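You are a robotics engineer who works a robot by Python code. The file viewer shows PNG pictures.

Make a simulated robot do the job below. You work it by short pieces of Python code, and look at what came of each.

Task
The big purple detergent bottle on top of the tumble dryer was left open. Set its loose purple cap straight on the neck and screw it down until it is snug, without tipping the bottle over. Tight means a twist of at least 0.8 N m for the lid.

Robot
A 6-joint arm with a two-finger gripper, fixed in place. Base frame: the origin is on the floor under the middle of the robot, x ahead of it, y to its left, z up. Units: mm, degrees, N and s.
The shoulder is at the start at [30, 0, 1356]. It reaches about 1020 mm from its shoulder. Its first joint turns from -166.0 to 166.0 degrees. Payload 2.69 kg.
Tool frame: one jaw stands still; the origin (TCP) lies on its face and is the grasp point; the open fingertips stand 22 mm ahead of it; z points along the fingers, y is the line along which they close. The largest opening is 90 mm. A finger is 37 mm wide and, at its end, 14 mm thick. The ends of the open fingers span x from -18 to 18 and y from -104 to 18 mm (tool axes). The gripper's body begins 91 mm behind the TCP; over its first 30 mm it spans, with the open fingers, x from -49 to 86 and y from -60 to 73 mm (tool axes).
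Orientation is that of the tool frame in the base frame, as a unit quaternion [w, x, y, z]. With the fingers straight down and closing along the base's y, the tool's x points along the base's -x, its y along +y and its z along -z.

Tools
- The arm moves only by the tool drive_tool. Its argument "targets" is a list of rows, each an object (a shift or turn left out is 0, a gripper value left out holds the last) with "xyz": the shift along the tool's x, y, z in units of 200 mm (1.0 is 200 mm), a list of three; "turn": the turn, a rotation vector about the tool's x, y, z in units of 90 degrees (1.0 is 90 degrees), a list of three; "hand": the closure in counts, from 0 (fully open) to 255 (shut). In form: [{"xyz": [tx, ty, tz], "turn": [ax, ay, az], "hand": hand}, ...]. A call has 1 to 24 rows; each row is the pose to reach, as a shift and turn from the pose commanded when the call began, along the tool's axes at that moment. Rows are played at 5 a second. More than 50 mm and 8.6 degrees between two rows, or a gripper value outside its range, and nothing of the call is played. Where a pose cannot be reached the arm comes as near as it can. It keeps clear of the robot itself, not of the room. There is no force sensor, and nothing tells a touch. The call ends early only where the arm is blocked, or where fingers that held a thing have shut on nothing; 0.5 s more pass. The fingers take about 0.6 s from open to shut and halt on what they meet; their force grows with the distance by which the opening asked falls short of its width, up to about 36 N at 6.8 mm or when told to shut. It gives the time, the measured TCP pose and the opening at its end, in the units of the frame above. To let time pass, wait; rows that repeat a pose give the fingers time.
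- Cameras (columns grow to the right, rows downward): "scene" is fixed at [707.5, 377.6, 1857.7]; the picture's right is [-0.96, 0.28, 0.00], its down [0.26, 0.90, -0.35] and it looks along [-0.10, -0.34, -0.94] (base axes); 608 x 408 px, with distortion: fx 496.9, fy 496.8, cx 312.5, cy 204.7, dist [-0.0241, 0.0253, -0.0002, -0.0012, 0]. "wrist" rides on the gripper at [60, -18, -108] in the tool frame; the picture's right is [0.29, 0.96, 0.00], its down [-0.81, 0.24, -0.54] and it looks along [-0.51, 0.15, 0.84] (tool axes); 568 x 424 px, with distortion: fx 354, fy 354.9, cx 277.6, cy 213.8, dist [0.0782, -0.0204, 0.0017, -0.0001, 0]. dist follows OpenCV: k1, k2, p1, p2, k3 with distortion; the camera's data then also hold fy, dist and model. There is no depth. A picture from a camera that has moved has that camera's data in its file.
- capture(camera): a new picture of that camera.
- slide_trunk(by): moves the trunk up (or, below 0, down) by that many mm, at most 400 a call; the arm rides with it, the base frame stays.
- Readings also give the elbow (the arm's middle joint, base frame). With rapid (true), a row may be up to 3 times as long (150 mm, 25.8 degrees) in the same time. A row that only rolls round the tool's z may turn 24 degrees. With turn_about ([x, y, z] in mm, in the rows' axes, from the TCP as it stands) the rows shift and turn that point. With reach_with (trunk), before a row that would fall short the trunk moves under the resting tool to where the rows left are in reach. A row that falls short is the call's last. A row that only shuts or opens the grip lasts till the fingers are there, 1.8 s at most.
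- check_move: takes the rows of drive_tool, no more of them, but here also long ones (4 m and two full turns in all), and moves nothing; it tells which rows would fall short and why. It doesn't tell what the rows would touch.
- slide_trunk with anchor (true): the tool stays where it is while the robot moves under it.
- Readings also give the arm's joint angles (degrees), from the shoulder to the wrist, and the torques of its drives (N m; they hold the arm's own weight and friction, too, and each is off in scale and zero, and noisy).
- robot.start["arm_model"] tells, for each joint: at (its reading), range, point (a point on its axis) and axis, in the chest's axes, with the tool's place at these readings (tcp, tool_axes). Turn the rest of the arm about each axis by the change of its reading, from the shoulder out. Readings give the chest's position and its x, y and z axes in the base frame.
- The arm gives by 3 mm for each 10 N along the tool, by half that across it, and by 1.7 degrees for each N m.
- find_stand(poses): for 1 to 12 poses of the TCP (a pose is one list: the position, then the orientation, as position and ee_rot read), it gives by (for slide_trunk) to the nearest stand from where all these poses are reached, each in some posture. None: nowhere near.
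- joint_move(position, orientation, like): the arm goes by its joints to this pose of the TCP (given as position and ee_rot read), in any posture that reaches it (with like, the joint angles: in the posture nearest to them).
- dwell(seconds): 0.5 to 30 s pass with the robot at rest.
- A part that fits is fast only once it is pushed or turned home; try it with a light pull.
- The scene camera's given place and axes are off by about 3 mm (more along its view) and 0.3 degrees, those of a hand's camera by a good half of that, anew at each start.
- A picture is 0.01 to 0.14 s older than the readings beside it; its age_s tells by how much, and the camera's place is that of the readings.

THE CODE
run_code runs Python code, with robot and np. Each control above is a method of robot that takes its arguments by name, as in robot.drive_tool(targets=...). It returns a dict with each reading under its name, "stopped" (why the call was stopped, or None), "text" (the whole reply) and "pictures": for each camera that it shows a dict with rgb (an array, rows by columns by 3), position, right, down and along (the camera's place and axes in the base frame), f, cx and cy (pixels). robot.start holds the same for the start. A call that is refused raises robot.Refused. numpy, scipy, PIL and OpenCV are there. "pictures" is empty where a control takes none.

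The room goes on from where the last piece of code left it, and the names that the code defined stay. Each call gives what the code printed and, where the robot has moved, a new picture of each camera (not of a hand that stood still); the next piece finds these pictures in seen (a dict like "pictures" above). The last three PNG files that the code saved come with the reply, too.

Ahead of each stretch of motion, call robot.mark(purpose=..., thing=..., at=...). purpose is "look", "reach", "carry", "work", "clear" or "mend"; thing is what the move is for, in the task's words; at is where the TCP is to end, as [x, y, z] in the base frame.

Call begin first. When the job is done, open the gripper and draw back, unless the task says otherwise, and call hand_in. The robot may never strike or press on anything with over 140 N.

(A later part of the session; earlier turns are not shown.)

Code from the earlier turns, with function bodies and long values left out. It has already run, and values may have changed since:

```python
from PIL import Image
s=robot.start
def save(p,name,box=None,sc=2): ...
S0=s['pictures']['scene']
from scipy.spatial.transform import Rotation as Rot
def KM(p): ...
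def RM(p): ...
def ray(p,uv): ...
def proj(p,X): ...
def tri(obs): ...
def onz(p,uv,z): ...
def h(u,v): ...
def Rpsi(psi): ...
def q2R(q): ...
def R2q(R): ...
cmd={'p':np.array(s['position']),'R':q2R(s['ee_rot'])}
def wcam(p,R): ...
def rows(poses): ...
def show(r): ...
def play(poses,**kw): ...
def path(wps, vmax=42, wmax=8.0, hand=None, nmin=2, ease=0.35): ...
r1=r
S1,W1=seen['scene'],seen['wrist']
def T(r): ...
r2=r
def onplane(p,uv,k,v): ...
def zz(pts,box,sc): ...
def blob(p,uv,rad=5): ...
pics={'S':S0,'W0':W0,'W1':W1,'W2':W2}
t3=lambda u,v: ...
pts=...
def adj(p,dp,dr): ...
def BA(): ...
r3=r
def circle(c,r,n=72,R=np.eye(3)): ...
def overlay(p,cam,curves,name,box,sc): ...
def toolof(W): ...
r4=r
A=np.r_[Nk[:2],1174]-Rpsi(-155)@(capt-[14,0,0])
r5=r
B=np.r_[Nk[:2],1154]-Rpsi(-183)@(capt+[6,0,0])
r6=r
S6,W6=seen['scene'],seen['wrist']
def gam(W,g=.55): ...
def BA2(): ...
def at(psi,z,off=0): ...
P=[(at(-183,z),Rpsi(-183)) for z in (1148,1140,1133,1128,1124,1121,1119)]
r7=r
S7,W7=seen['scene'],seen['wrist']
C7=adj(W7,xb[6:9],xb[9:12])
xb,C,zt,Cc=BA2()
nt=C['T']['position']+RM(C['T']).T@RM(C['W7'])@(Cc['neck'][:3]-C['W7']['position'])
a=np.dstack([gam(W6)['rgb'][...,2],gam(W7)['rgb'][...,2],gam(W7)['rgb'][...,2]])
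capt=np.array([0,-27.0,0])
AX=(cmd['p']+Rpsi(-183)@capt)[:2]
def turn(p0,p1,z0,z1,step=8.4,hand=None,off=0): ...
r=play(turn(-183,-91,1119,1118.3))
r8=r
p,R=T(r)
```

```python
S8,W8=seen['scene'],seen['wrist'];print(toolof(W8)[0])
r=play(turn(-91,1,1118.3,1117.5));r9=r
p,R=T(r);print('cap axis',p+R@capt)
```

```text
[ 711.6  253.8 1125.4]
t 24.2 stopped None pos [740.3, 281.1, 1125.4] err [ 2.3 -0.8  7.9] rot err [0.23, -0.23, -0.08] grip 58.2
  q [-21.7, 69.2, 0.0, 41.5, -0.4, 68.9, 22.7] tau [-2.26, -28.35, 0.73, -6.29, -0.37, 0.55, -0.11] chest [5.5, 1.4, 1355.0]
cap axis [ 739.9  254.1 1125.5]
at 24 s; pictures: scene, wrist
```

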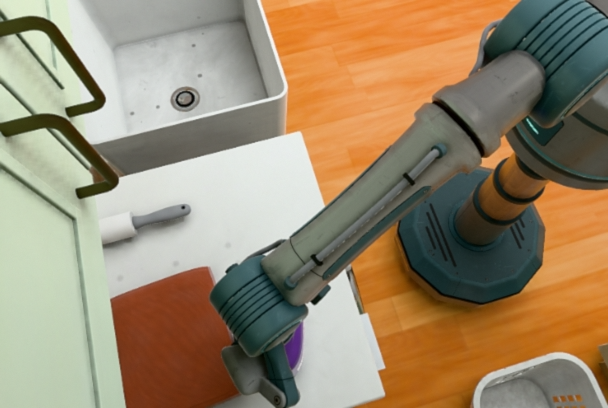

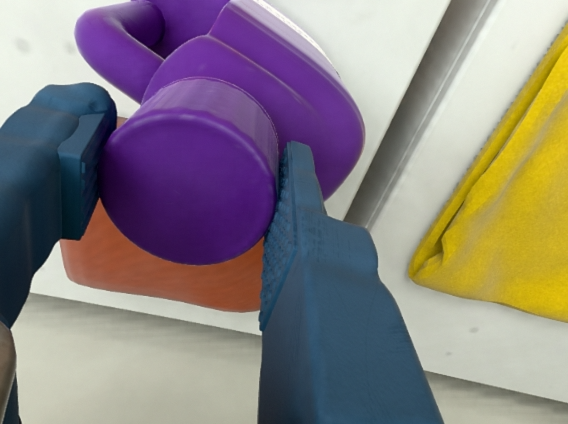

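```python
S9,W9=seen['scene'],seen['wrist'];print(toolof(W9)[0])
def intool(cam,p,R):
    c=dict(cam);c['position']=R.T@(cam['position']-p);c['right'],c['down'],c['along']=RM(cam)@R;return c
L,e=tri([(intool(C['S'],*T(rr)),uv) for rr,uv in((s,(451.5,189.5)),(r1,(401,81)),(r8,(357,265)),(r9,(277,400)))]);print('link pivot',L,e)
for psi in range(10,150,15):
    R=Rpsi(psi);p=at(psi,1124)+[2,0,0];X=p+R@(L+[0,18,-15]);print(psi,X,proj(C['S'],X))
print(robot.check_move(targets=rows(turn(1,147,1117.5,1116)))['text'])
a=np.dstack([S0['rgb'][...,1],S9['rgb'][...,1],S9['rgb'][...,1]]);save({'rgb':a},'c.png',(220,260,330,400),6)
```

```text
[ 740.4  281.8 1125. ]
link pivot [  -6.3   89.8 -171.1] [array([2.5, 0.8]), array([-1.,  0.]), array([0.2, 0.7]), array([-0.8, -0.2])]
10 [ 769.1  386.6 1310.1] [258.1 421.7]
25 [ 802.2  374.4 1310.1] [223.6 419.1]
40 [ 831.   354.1 1310.1] [191.7 406.9]
55 [ 853.5  327.1 1310.1] [165.2 386.5]
70 [ 868.3  295.1 1310.1] [145.9 359.7]
85 [ 874.3  260.4 1310.1] [135.  329.1]
100 [ 871.2  225.4 1310.1] [132.8 297. ]
115 [ 859.   192.3 1310.1] [138.9 265.8]
130 [ 838.8  163.5 1310.1] [152.4 237.5]
145 [ 811.7  140.9 1310.1] [172.  213.6]
every row is in reach
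at 24 s; pictures: scene, wrist, c.png
```

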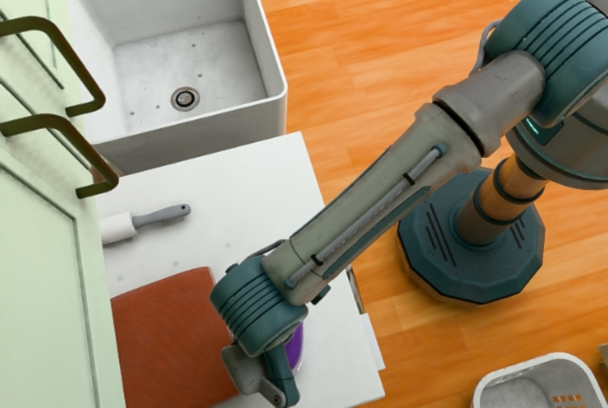

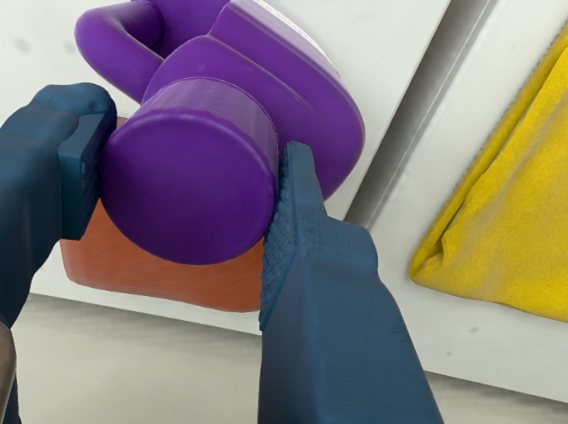

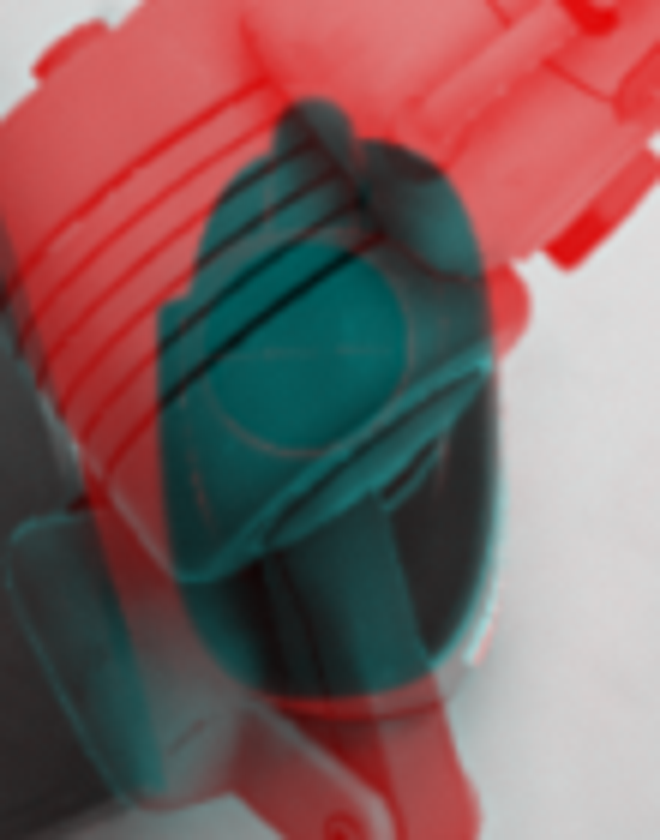

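```python
robot.mark(purpose='work',thing='purple cap',at=at(147,1112).tolist())
r=play(turn(1,25,1117.5,1113)+turn(25,75,1113,1112));r10=r
p,R=T(r);print('cap axis',p+R@capt)
```

```text
t 26.4 stopped None pos [763.1, 260.9, 1124.4] err [-0.5 -1.  12.4] rot err [0.27, -0.21, -0.69] grip 58.2
  q [-19.6, 75.9, 0.0, 27.9, -0.2, 76.2, 94.0] tau [-2.65, -22.49, 0.7, -4.91, -0.09, -0.48, -0.02] chest [3.2, 1.3, 1353.9]
cap axis [ 737.1  253.6 1124.5]
at 26 s; pictures: scene, wrist
```

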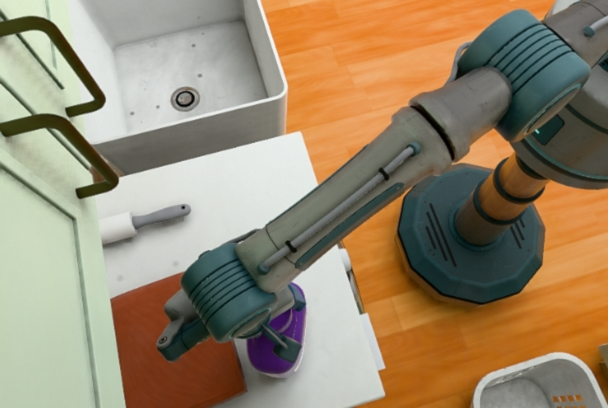

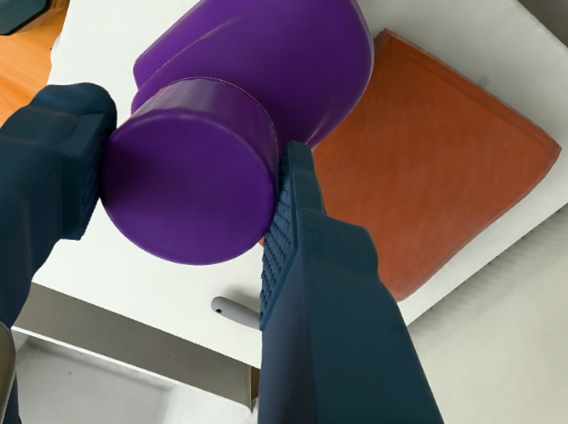

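```python
S10,W10=seen['scene'],seen['wrist'];print(toolof(W10)[0],Rot.from_matrix(cmd['R'].T@toolof(W10)[1]).as_rotvec(degrees=True).round(2).tolist())
def side(L,name,box=(225,265,325,395),sc=5):
    Image.fromarray(np.hstack([np.array(Image.fromarray(gam(x,.75)['rgb']).crop(box).resize((int((box[2]-box[0])*sc),int((box[3]-box[1])*sc)),Image.BICUBIC)) for x in L])).save(name)
side([S0,S8,S10],'a.png')
save(gam(W10,.7),'b.png',(60,0,420,280),3)
```

```text
[ 764.3  261.1 1123.8] [0.06, -0.12, -0.7]
at 26 s; pictures: a.png, b.png
```

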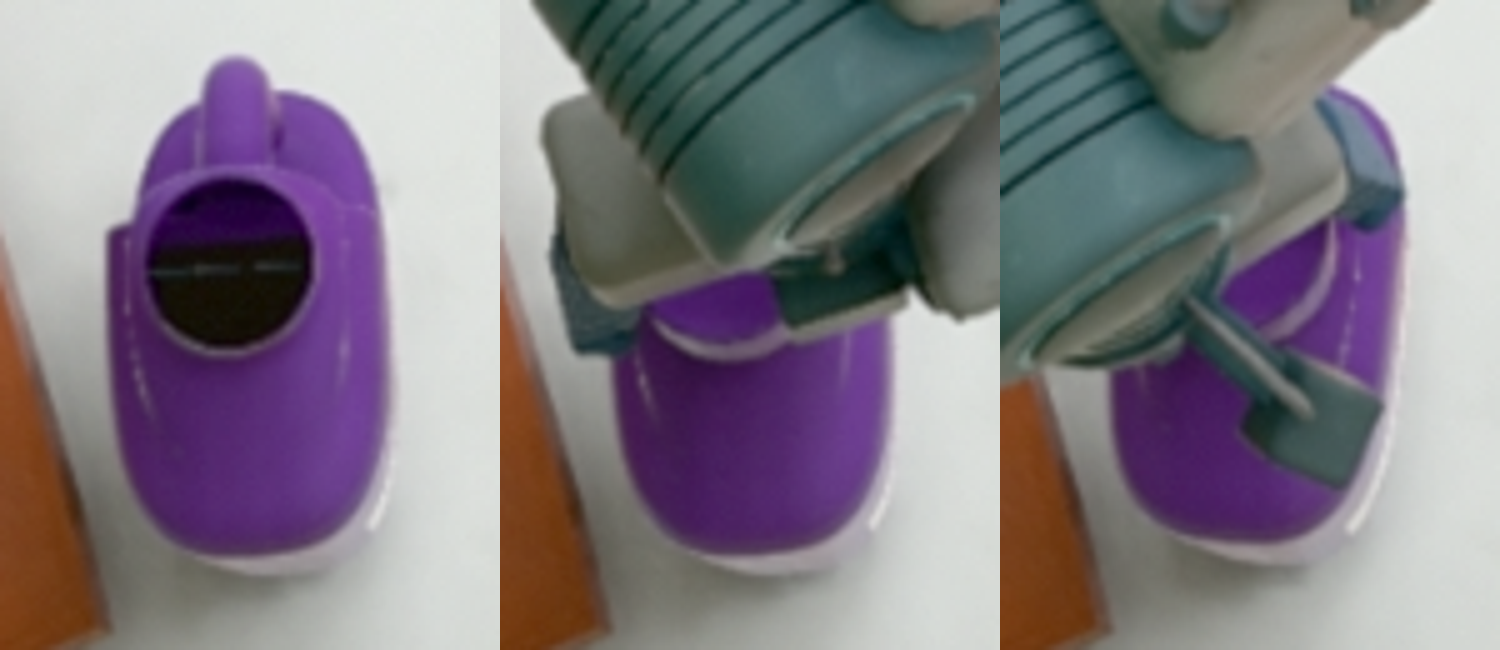

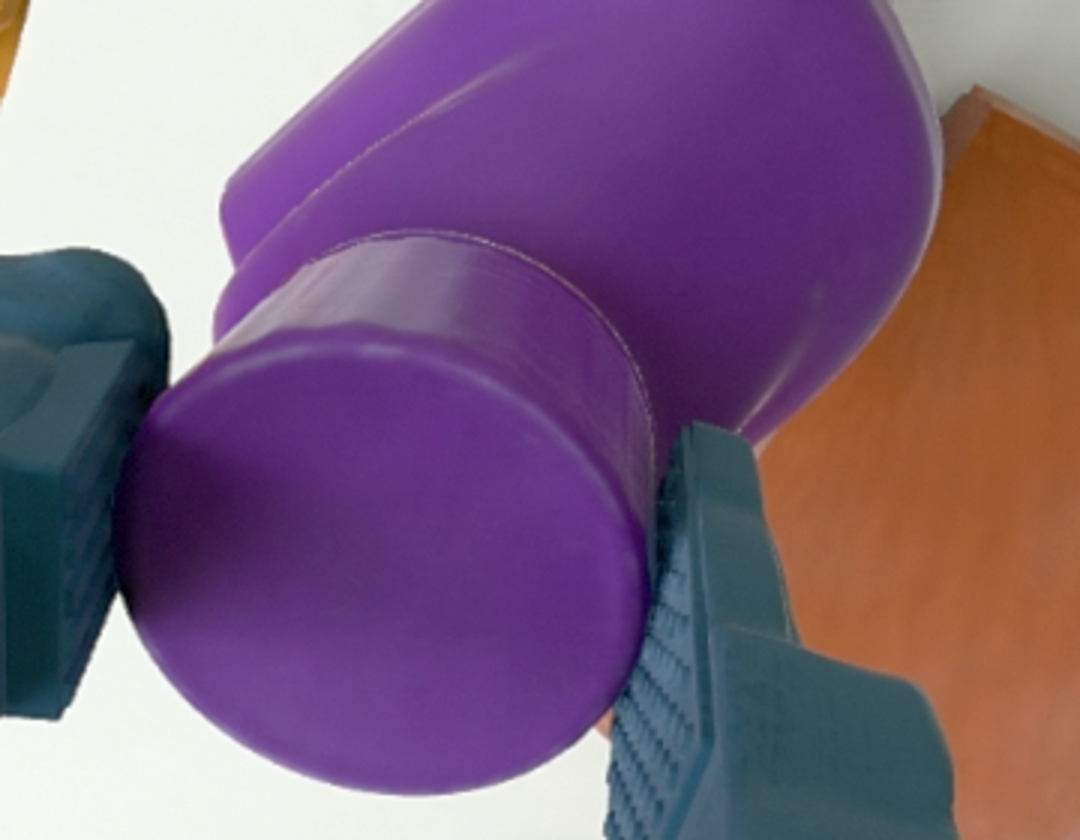

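```python
def force(r):
    q=r['joint angles'];t=r['joint torques'];s1=np.sin(np.radians(q[1]+5.4));s2=np.sin(np.radians(q[1]+q[3]-6.2))
    return round((t[1]+25.5*s1+10.7*s2)/(.4075*s1+.3765*s2),1),round((t[3]+10.7*s2)/(.3765*s2),1)
am=s['arm_model']
def fk(q):
    p=np.array(am['tcp']);R=np.array(am['tool_axes']).T
    for i in range(6,-1,-1):
        a=np.array(am['axis'][i])
        if not a.any(): continue
        Q=Rot.from_rotvec(a/np.linalg.norm(a)*(q[i]-am['at'][i]),degrees=True).as_matrix();c=np.array(am['point'][i]);p=c+Q@(p-c);R=Q@R
    return p,R
for rr in (s,r1,r2,r3,r4,r5,r6,r7,r8,r9,r10):
    p,R=fk(rr['joint angles']);A_=np.array(rr['chest axes']).T
    print(force(rr),rr['chest position'],rr['chest axes'][2],rr['chest axes'][0][1],'fk',p,np.array(rr['chest position'])+A_@p,rr['position'])
```

```text
(np.float64(0.5), np.float64(0.3)) [3.3, 1.3, 1354.7] [0.0028, 0.0008, 1.0] -0.0002 fk [531.5 160.3 -61.8] [ 534.6  161.4 1291.3] [538.3, 162.5, 1288.2]
(np.float64(0.1), np.float64(-2.4)) [4.1, 1.9, 1355.9] [0.0032, 0.0003, 1.0] 0.0 fk [ 602.9   57.3 -103.8] [ 606.6   59.2 1250.2] [610.9, 60.1, 1245.6]
(np.float64(-2.2), np.float64(-1.4)) [5.6, -0.2, 1355.8] [0.0041, -0.0004, 1.0] 0.0 fk [ 657.2  -75.6 -395.1] [661.1 -75.6 957.9] [664.2, -76.1, 953.1]
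(np.float64(0.4), np.float64(1.0)) [5.5, -0.3, 1355.8] [0.004, -0.0004, 1.0] 0.0 fk [ 667.7  -80.9 -471.8] [671.3 -81.  881.3] [672.6, -79.7, 877.8]
(np.float64(-0.6), np.float64(0.1)) [6.2, 1.5, 1354.9] [0.0041, 0.0008, 1.0] 0.0 fk [ 721.4  157.  -165.4] [ 726.9  158.4 1186.4] [729.7, 159.1, 1184.4]
(np.float64(1.1), np.float64(-0.3)) [6.3, 2.0, 1354.9] [0.0042, 0.0012, 1.0] 0.0 fk [ 735.   221.7 -171.8] [ 740.6  223.5 1179.8] [743.4, 223.6, 1177.0]
(np.float64(0.3), np.float64(3.0)) [5.4, 1.5, 1355.3] [0.0045, 0.0012, 1.0] -0.0001 fk [ 730.8  225.8 -191.5] [ 735.3  227.  1160.3] [739.6, 227.3, 1156.3]
(np.float64(12.2), np.float64(12.2)) [3.8, 0.9, 1356.5] [0.0036, 0.0008, 1.0] -0.0001 fk [ 732.8  225.3 -222.5] [ 735.8  226.  1131.2] [740.9, 226.5, 1128.5]
(np.float64(12.1), np.float64(14.5)) [3.3, 1.4, 1356.4] [0.0032, 0.0011, 1.0] 0.0 fk [ 705.2  251.5 -223.2] [ 707.7  252.6 1130.7] [712.1, 254.3, 1126.6]
(np.float64(8.7), np.float64(11.2)) [5.5, 1.4, 1355.0] [0.0039, 0.0013, 1.0] 0.0 fk [ 732.6  278.4 -223.4] [ 737.2  279.5 1128.4] [740.3, 281.1, 1125.4]
(np.float64(17.2), np.float64(15.3)) [3.2, 1.3, 1353.9] [0.0021, 0.0005, 1.0] 0.0 fk [ 758.1  258.8 -225.5] [ 760.8  260.  1126.7] [763.1, 260.9, 1124.4]
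at 26 s; pictures: none, as the robot has not moved
```

```python
ur=np.array([.943,.333,0])
def atp(psi,z): return at(psi,z)+ur*0.29*max(0,1112-z)
r=play([(atp(75,z),Rpsi(75)) for z in (1108,1104,1100,1096)]);r11=r
p,R=T(r);print('cap axis',p+R@capt,force(r))
```

```text
t 27.5 stopped None pos [763.5, 260.8, 1124.2] err [-4.5 -2.7 28.2] rot err [0.34, -0.12, -0.69] grip 58.2
  q [-19.6, 80.5, 0.0, 19.0, -0.1, 81.0, 94.0] tau [-1.23, -2.63, 0.26, 4.15, -0.25, -2.32, -0.13] chest [-1.7, -0.3, 1355.7]
cap axis [ 737.5  253.5 1124.4] (np.float64(42.8), np.float64(39.5))
at 28 s; pictures: scene, wrist
```

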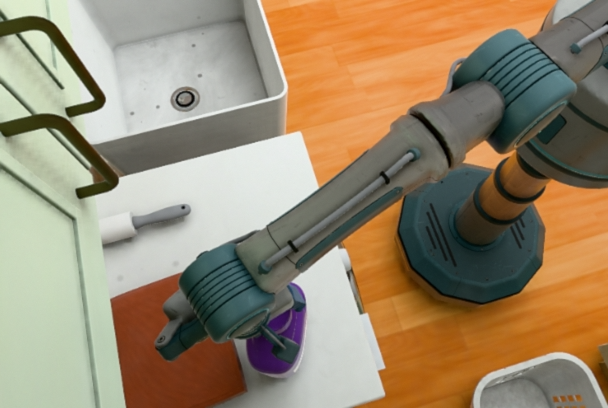

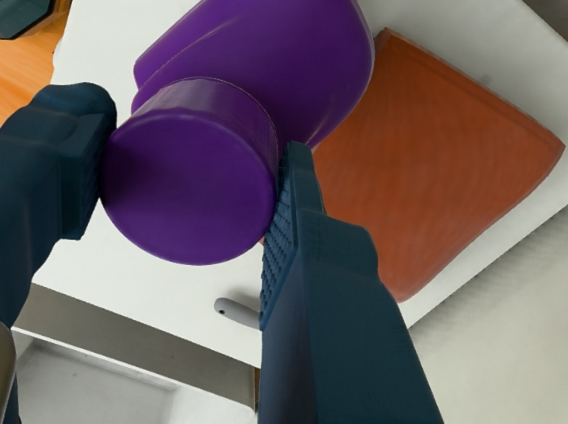

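```python
S11,W11=seen['scene'],seen['wrist']
r=play([(atp(a,1096),Rpsi(a)) for a in (79,83,87,91)]);r12=r
p,R=T(r);print('cap axis',p+R@capt,force(r))
S12=robot.capture(camera='scene')['pictures']['scene']
side([S0,S11,S12],'a.png')
```

```text
t 28.7 stopped None pos [766.5, 254.3, 1124.2] err [-2.4 -1.7 28.2] rot err [0.57, 0.08, -1.32] grip 58.2
  q [-19.0, 79.8, 0.0, 20.2, 0.3, 80.5, 108.6] tau [1.21, -1.64, 0.36, 4.88, -1.02, -0.88, 0.32] chest [0.1, -0.0, 1356.3]
cap axis [ 739.5  254.1 1124.5] (np.float64(44.1), np.float64(41.4))
at 29 s; pictures: scene, wrist, a.png
```

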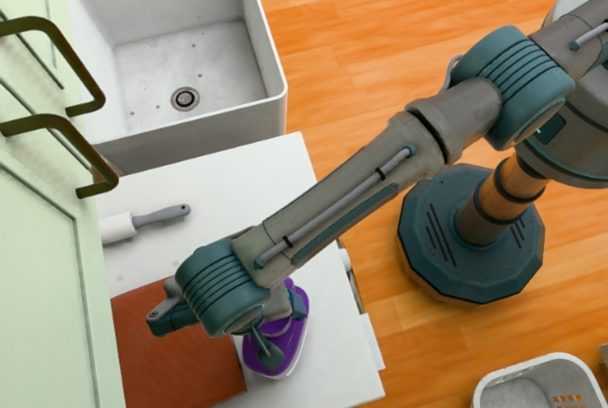

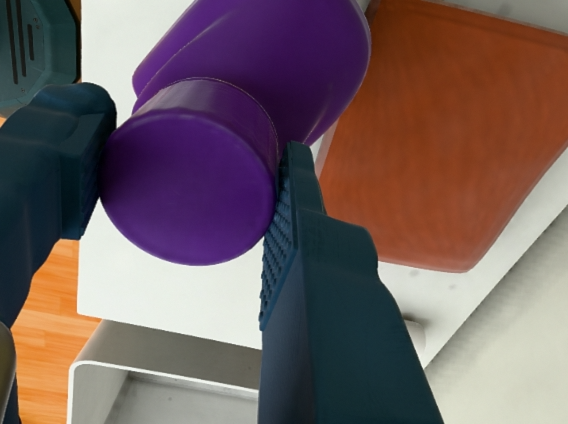

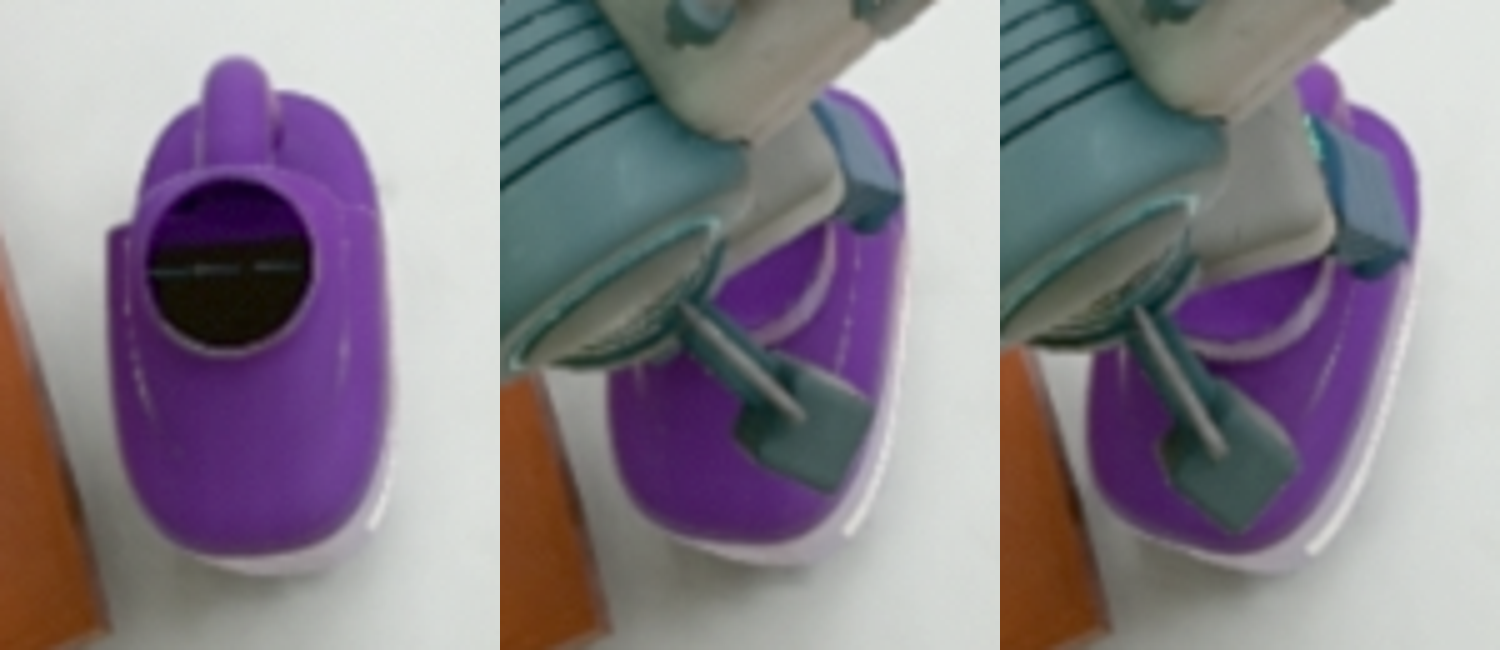

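```python
W12=seen['wrist']
def ana(A,B,name,box=(60,0,400,280),sc=3.4):
    a=np.dstack([gam(A)['rgb'][...,2],gam(B)['rgb'][...,2],gam(B)['rgb'][...,2]]);save({'rgb':a},name,box,sc)
ana(W11,W12,'a.png')
side([W11,W12],'b.png',(90,30,300,200),3.6)
def atq(psi,z,k): return at(psi,z)+ur*(4.64+k)
PP=[(atq(91,1091,.4),Rpsi(91)),(atq(91,1086,.7),Rpsi(91)),(atq(92,1082,1.0),Rpsi(92)),(atq(95,1081,1.6),Rpsi(95)),(atq(98,1081,2.1),Rpsi(98)),(atq(100.5,1081,2.4),Rpsi(100.5)),(atq(102.5,1081,2.4),Rpsi(102.5))]
print(robot.check_move(targets=rows(PP))['text'])
```

```text
every row is in reach
at 29 s; pictures: scene, wrist, a.png, b.png
```

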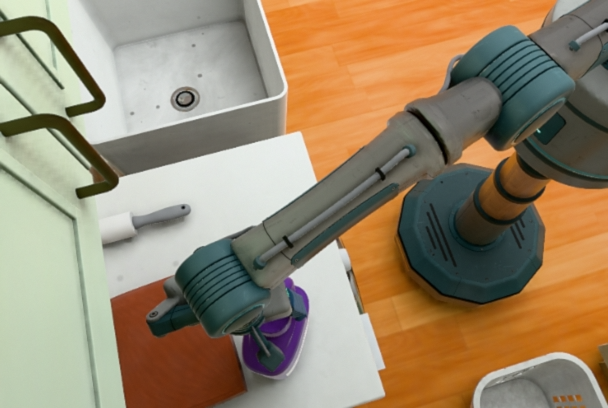

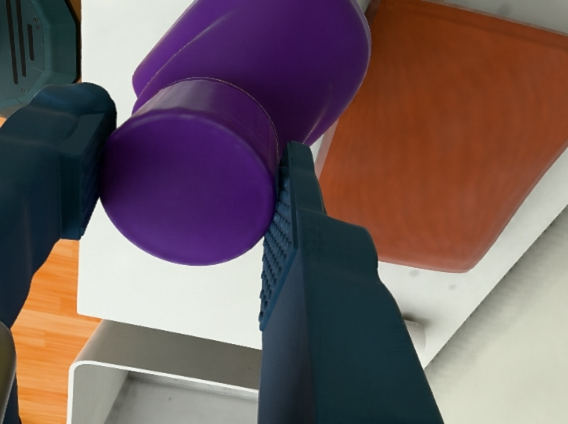

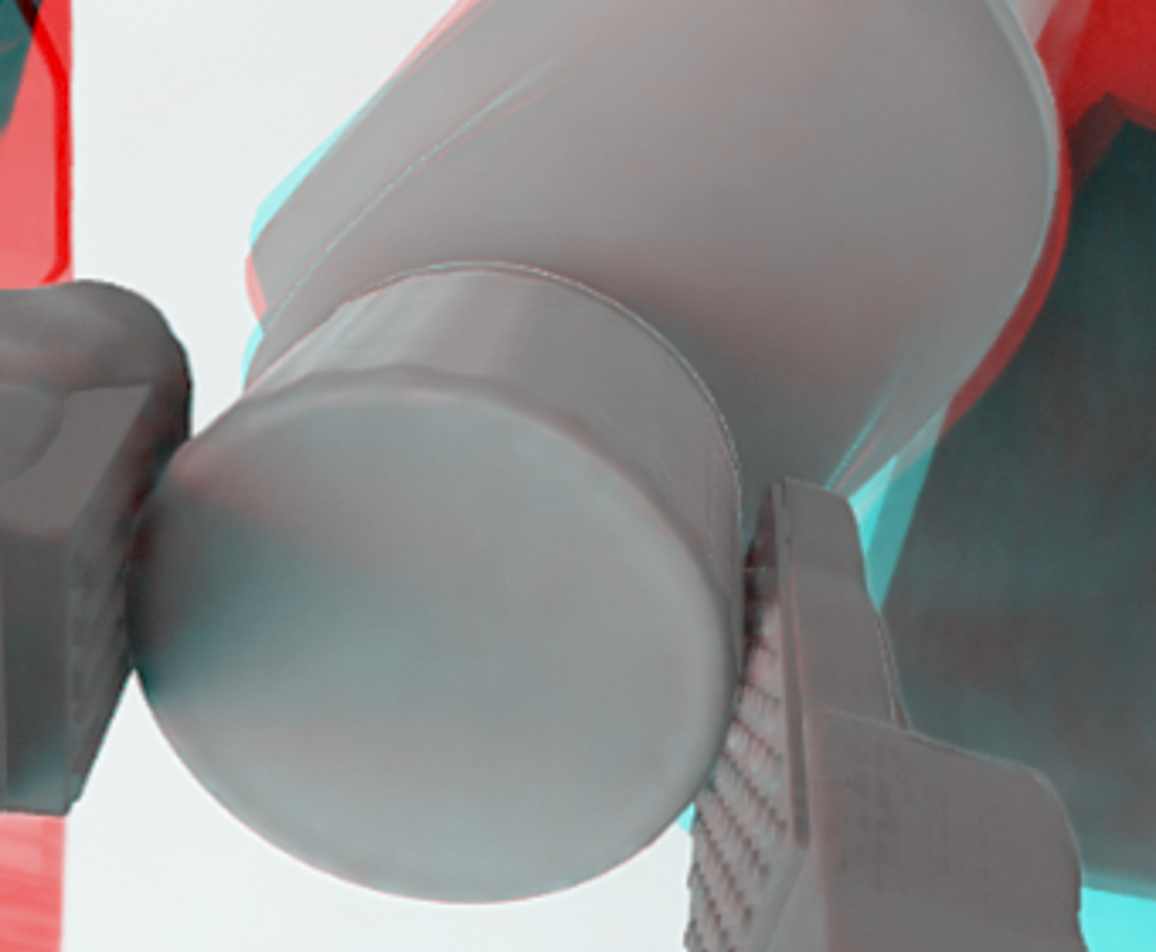

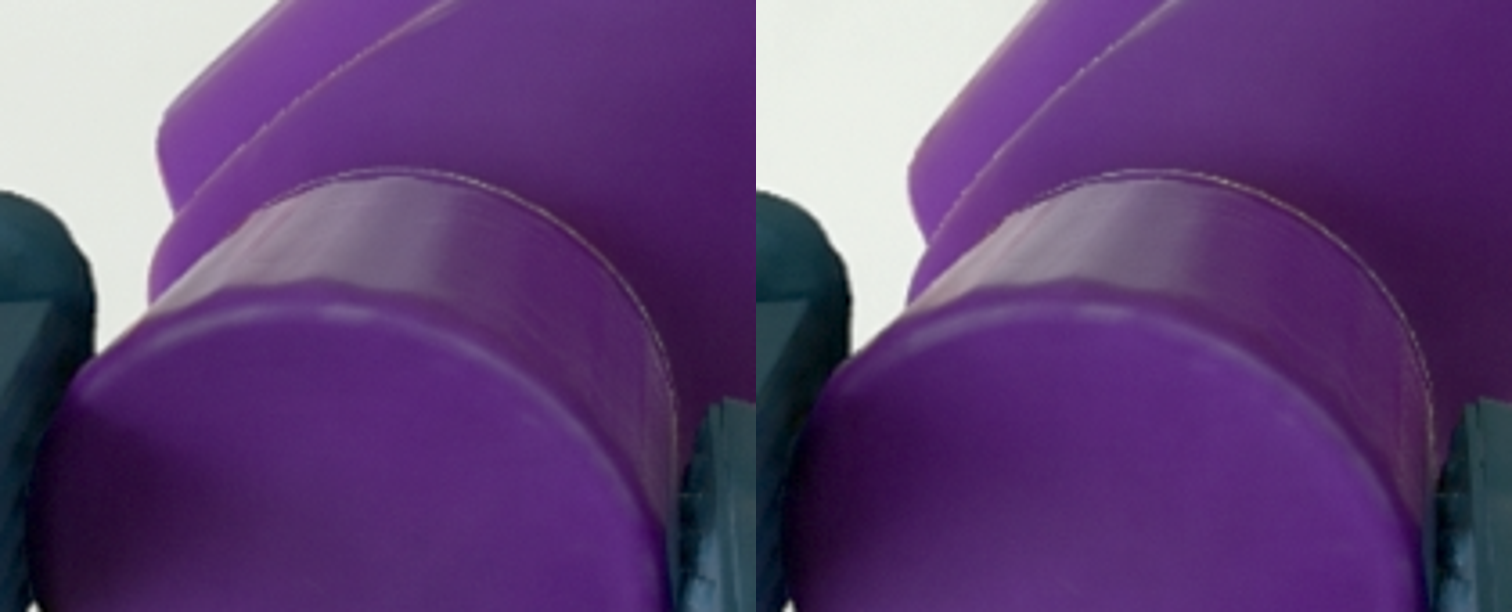

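```python
robot.mark(purpose='work',thing='purple cap',at=at(102,1124).tolist())
r=play(PP[:3]);r13=r
p,R=T(r);print('cap axis',p+R@capt,force(r))
```

```text
t 29.7 stopped None pos [766.4, 255.5, 1123.9] err [-3.4 -0.4 41.9] rot err [0.49, 0.48, -1.35] grip 58.2
  q [-18.9, 81.1, 0.0, 17.9, 0.7, 81.6, 109.4] tau [-0.68, 17.84, 0.44, 16.11, -1.13, 0.26, 0.23] chest [-1.0, -1.4, 1356.6]
cap axis [ 739.4  255.8 1124.1] (np.float64(69.0), np.float64(71.3))
at 30 s; pictures: scene, wrist
```

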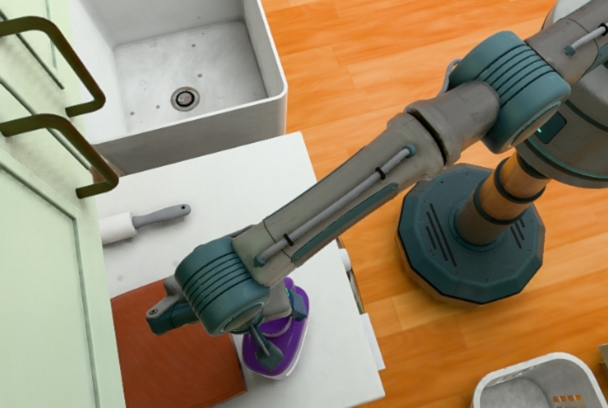

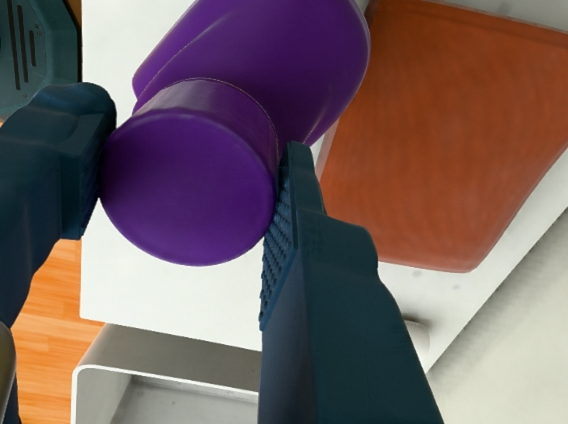

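```python
W13=seen['wrist']
r=play([(atq(a,1082,k),Rpsi(a)) for a,k in((95,1.9),(98,2.6),(100.5,3.0),(102.5,3.2))]);r14=r
p,R=T(r);print('cap axis',p+R@capt,force(r))
S14=robot.capture(camera='scene')['pictures']['scene'];W14=robot.capture(camera='wrist')['pictures']['wrist']
side([S0,S12,S14],'a.png');ana(W12,W14,'b.png')
```

```text
t 30.8 stopped None pos [766.0, 250.0, 1122.5] err [-5.3 -1.7 40.5] rot err [1.09, 1.02, -1.63] grip 58.7
  q [-18.3, 81.8, 0.0, 16.6, 1.5, 82.2, 118.9] tau [0.71, 13.28, 0.58, 12.62, -2.05, -1.94, 0.5] chest [-3.7, -1.4, 1355.8]
cap axis [ 739.5  255.1 1123. ] (np.float64(63.1), np.float64(62.0))
at 31 s; pictures: scene, wrist, a.png, b.png
```

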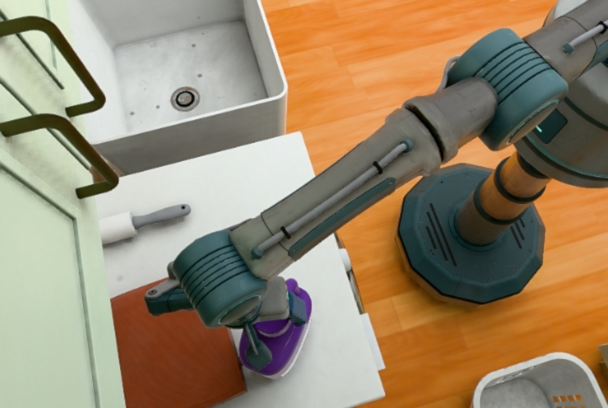

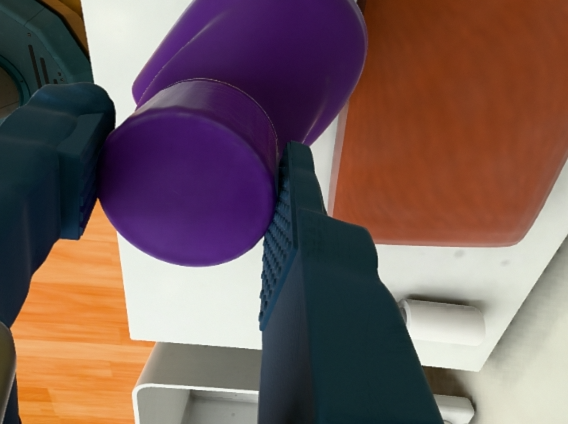

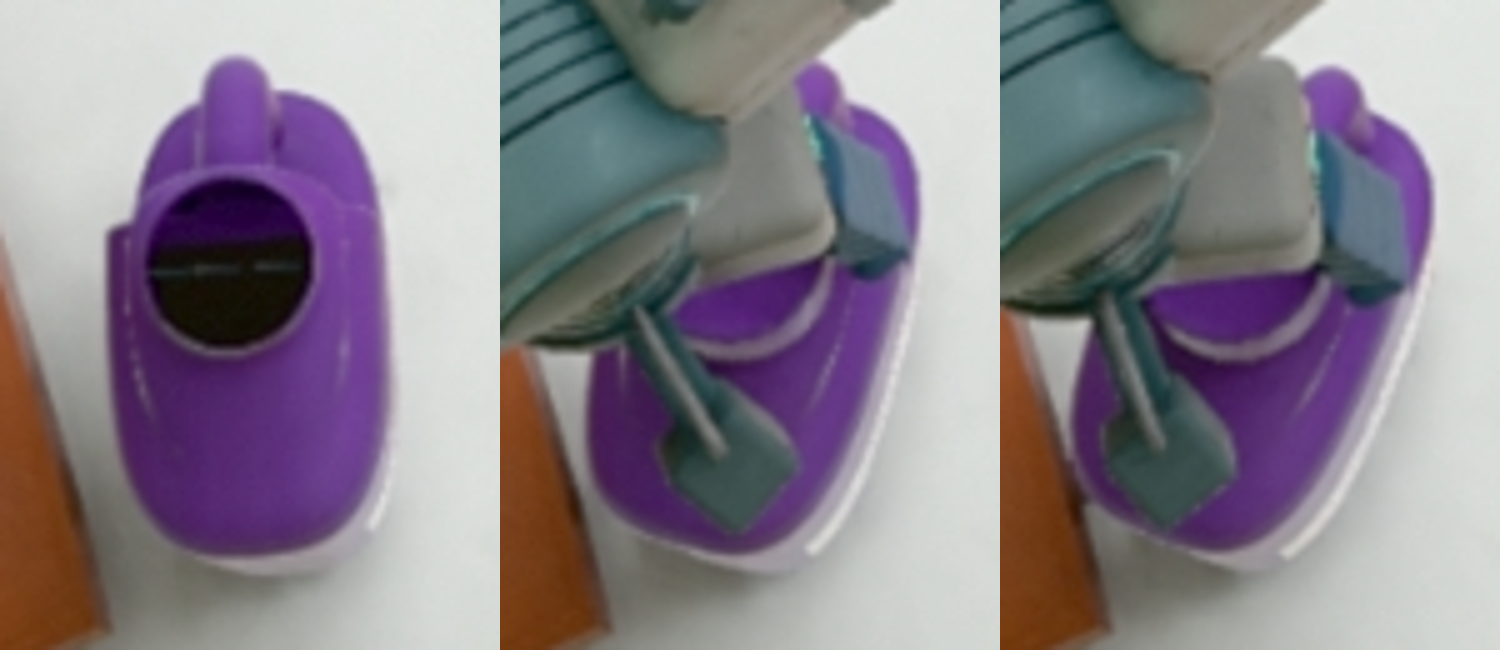

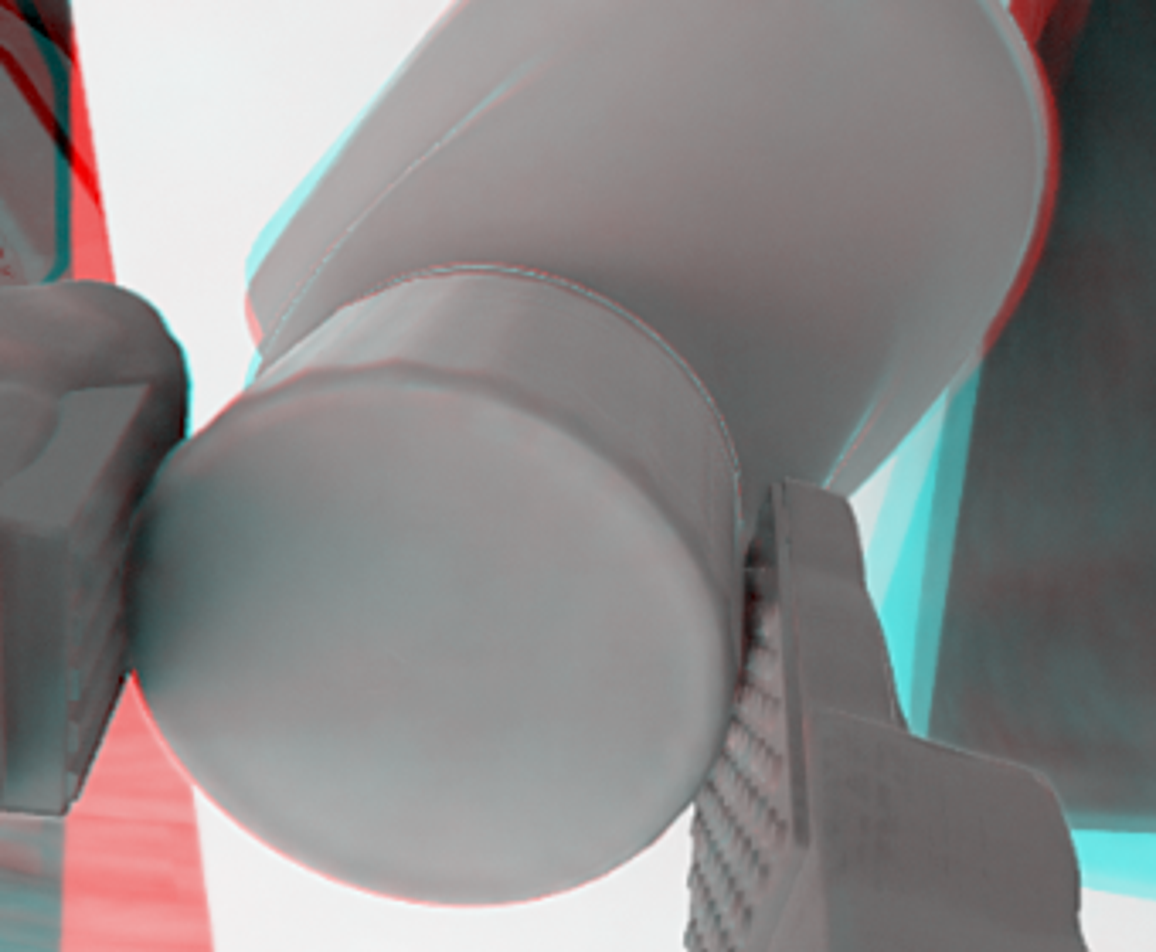

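```python
def chain(rr):
    q=rr['joint angles'];A_=np.array(rr['chest axes']).T;out=[];Q=np.eye(3);t=np.zeros(3)
    for i in range(7):
        a=np.array(am['axis'][i])
        if not a.any(): continue
        a=a/np.linalg.norm(a);c=np.array(am['point'][i]);out.append((A_@(Q@a),A_@(Q@c+t)))
        Qi=Rot.from_rotvec(a*(q[i]-am['at'][i]),degrees=True).as_matrix();t=t+Q@(c-Qi@c);Q=Q@Qi
    return out,A_@(Q@np.array(am['tcp'])+t)
A0=np.array(s['chest axes']).T
def wrench(rr,Rc,pc,verbose=True):
    ch,p=chain(rr);q=rr['joint angles'];t=np.array(rr['joint torques'])[[0,1,3,4,5,6]]
    s1=np.sin(np.radians(q[1]+5.4));s2=np.sin(np.radians(q[1]+q[3]-6.2))
    dt=t-[-2.0,-25.5*s1-10.7*s2,-10.7*s2,-.19,.1,-.35]
    J=np.array([np.r_[np.cross(a,(p-c)/1000),a] for a,c in ch]);sg=np.array([.5,.8+.04*abs(dt[1]),.5+.04*abs(dt[2]),.13,.22,.07])
    dA=Rot.from_matrix(np.array(rr['chest axes']).T@A0.T)
    e=(dA.inv()*Rot.from_matrix(T(rr)[1]@Rc.T)).as_rotvec(degrees=True)
    H=np.vstack([J/sg[:,None],np.c_[np.zeros((2,3)),np.eye(3)[:2]]/.13]);y=np.r_[dt/sg,-e[:2]/1.7/.13]
    w=np.linalg.lstsq(H,y,rcond=None)[0];F,M=w[:3],w[3:]   # robot on bottle, about TCP
    R=T(rr)[1];rb=-(R@[0,-27,275])/1000   # TCP from base centre
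    Mb=M+np.cross(rb,F);N_=-F[2]+8
    flex=dA.apply(T(rr)[0])-T(rr)[0]
    Mc=M+np.cross(-(R@[0,-27,0])/1000,F)
    if verbose: print('F',F,'M',M.round(2).tolist(),'cap twist %.2f'%(Mc@R[:,2]),'CoP',np.array([Mb[1],-Mb[0]])/N_*1000,'chi %.1f'%np.linalg.norm(H@w-y),'e',e.round(2).tolist(),'flex',flex,'give',T(rr)[0]-pc-flex)
    return w
for rr,a,pc in((r4,-115,[730,160,1180]),(r5,-155,A),(r6,-183,B),(r7,-183,at(-183,1119)),(r8,-91,at(-91,1118.3)),(r9,1,at(1,1117.5)),(r10,75,at(75,1112)),(r11,75,atp(75,1096)),(r12,91,atp(91,1096)),(r13,92,atq(92,1082,1)),(r14,102.5,atq(102.5,1082,3.2))):
    wrench(rr,Rpsi(a),np.array(pc))
for W_ in (W9,W10,W11,W12,W13,W14):
    p,R=toolof(W_);print(p+R@capt,'base',p+R@[0,-27,275])
```

```text
F [0.7 0.3 0.3] M [-0.05, 0.17, -0.05] cap twist 0.05 CoP [45.8 17.5] chi 0.7 e [0.13, -0.29, -0.1] flex [ 1.5  0.1 -0.9] give [-1.8 -1.   5.3]
F [ 0.9 -0.2 -0.8] M [0.02, 0.09, -0.06] cap twist 0.04 CoP [ 37.2 -11.2] chi 0.9 e [-0.11, -0.17, -0.31] flex [ 1.6  0.6 -1.1] give [-1.9 -1.3  4.1]
F [-1.9  0.3 -0.1] M [0.03, 0.18, 0.07] cap twist -0.02 CoP [-41.6   7.6] chi 0.9 e [-0.09, -0.33, -0.14] flex [ 1.9  0.5 -1.3] give [-0.5 -1.2  3.6]
F [ -1.7   0.9 -11. ] M [-0.05, 0.17, 0.11] cap twist -0.07 CoP [-14.8  -0.9] chi 0.6 e [0.12, -0.27, -0.03] flex [ 0.9  0.1 -0.6] give [ 1.1 -1.5 10.1]
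F [ -0.1  -0.3 -12.3] M [-0.17, 0.24, -0.12] cap twist 0.11 CoP [-7.1  2.9] chi 0.8 e [0.26, -0.43, 0.12] flex [ 0.4  0.5 -0.4] give [ 1.2 -0.6  8.7]
F [-1.2 -0.9 -8.6] M [-0.04, 0.1, -0.21] cap twist 0.17 CoP [-14.8   1.1] chi 2.6 e [-0.2, -0.29, 0.07] flex [ 1.2  0.7 -1. ] give [ 1.1 -1.5  8.9]
F [  1.4   1.1 -17.5] M [0.06, -0.18, -0.31] cap twist 0.29 CoP [26.4 15.4] chi 1.7 e [-0.29, 0.25, 0.68] flex [-0.8 -0.2  0.6] give [ 0.3 -0.8 11.8]
F [  8.2   2.2 -46.1] M [0.16, -0.32, -0.22] cap twist 0.22 CoP [59.3 15.2] chi 0.1 e [-0.27, 0.54, 0.67] flex [-4.8 -1.1  3.5] give [ 0.3 -1.5 24.7]
F [  3.1  -2.3 -44.8] M [-0.02, -0.43, -0.67] cap twist 0.74 CoP [ 33.2 -11.9] chi 0.3 e [0.05, 0.74, 1.31] flex [-3.6 -0.6  2.5] give [ 1.1 -1.1 25.7]
F [ -1.9  -2.1 -69.7] M [-0.32, -0.45, -0.57] cap twist 0.64 CoP [13.8 -5.8] chi 1.0 e [0.43, 0.72, 1.34] flex [-4.9 -1.2  3.6] give [ 1.4  0.8 38.3]
F [  6.8  -0.6 -66.6] M [-0.72, -0.71, -0.85] cap twist 0.86 CoP [42.9 -2.1] chi 0.9 e [1.14, 1.17, 1.6] flex [-6.5 -1.6  4.8] give [ 1.2 -0.1 35.7]
[ 740.   254.8 1125.1] base [740.7 254.  850.1]
[ 738.3  253.7 1123.8] base [738.2 253.1 848.8]
[ 738.2  253.3 1124.4] base [736.5 252.7 849.4]
[ 740.3  255.5 1124.6] base [737.3 256.3 849.6]
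[ 738.6  255.3 1122.4] base [735.6 257.8 847.4]
[ 739.7  254.3 1123.2] base [736.3 260.4 848.3]
at 31 s; pictures: none, as the robot has not moved
```

```python
def bal(axis,psi,F,zc=1123.):
    R=Rpsi(psi);rv=R@[0,-.027,0];M=np.cross(rv,[0,0,F])
    fl=np.array([1.7-.102*F,.4-.028*F,0])
    e=1.7*M+[0,-.26,0]+np.degrees([-fl[1],fl[0],0])/1124
    p=np.r_[axis,zc-3-.57*F]-R@capt-fl-[1.4,-.6,0]
    return p,Rot.from_rotvec(-e,degrees=True).as_matrix()@R
def lerp(P0,P1,n,hand=None):
    d=Rot.from_matrix(P0[1].T@P1[1]).as_rotvec()
    return [(P0[0]+(P1[0]-P0[0])*i/n,P0[1]@Rot.from_rotvec(d*i/n).as_matrix(),hand) for i in range(1,n+1)]
AX2=np.array([736,259.5])
r=play(lerp((cmd['p'],cmd['R']),bal(AX2,102.5,60),4));r15=r
def rep(r):
    p,R=T(r);print('cap axis',p+R@capt,'base',p+R@[0,-27,275]);wrench(r,cmd['R'],cmd['p'])
rep(r)
```

```text
t 32.0 stopped None pos [763.7, 250.6, 1124.1] err [-1.7 -4.9 38.3] rot err [2.22, 1.01, -0.88] grip 58.3
  q [-18.8, 75.8, 0.0, 28.9, 0.7, 74.9, 120.2] tau [-5.56, 11.29, 0.84, 12.53, -0.16, -0.39, 0.07] chest [-0.6, -2.1, 1355.7]
cap axis [ 737.3  256.  1124.1] base [738.4 259.8 849.1]
F [ -2.9   4.5 -62.2] M [-0.77, -1.28, -0.45] cap twist 0.35 CoP [-7.4 20.4] chi 0.3 e [1.31, 2.18, 0.92] flex [-4.2 -2.6  3.4] give [ 2.5 -2.3 34.9]
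at 32 s; pictures: scene, wrist
```

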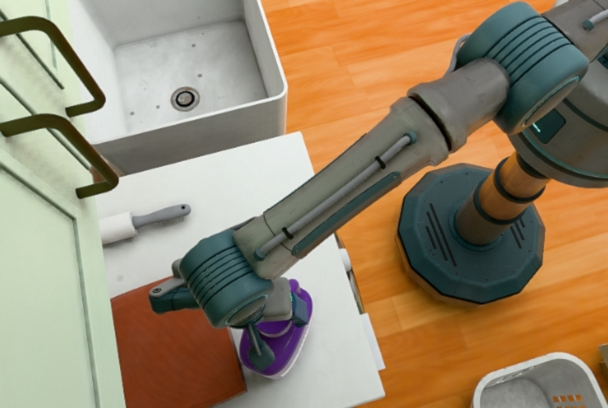

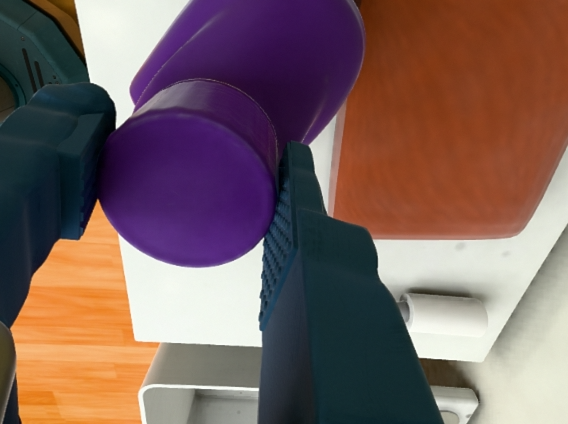

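```python
S15,W15=seen['scene'],seen['wrist']
AX2=np.array([736.9,257.0])
r=play([bal(AX2,a,58) for a in (103.5,106,108.5,110.5)]);r16=r
rep(r)
S16=robot.capture(camera='scene')['pictures']['scene'];W16=robot.capture(camera='wrist')['pictures']['wrist']
side([S14,S15,S16],'a.png');ana(W15,W16,'b.png');side([W12,W16],'c.png',(90,30,300,200),3.6)
```

```text
t 33.1 stopped None pos [761.8, 247.2, 1122.9] err [-3.2 -2.2 36. ] rot err [2.34, 1.31, -1.67] grip 58.3
  q [-18.4, 74.7, 0.0, 31.3, 0.9, 73.7, 127.0] tau [-1.78, 8.26, 0.76, 9.0, -1.16, -1.55, 0.49] chest [-2.3, -0.7, 1355.9]
cap axis [ 736.2  255.9 1122.9] base [737.5 260.8 848. ]
F [  3.6   2.4 -58.3] M [-1.06, -1.17, -0.87] cap twist 0.78 CoP [18.7 14.1] chi 0.8 e [1.89, 2.02, 1.69] flex [-5.2 -1.7  3.9] give [ 2.  -0.4 32.1]
at 33 s; pictures: scene, wrist, a.png, b.png, c.png
```

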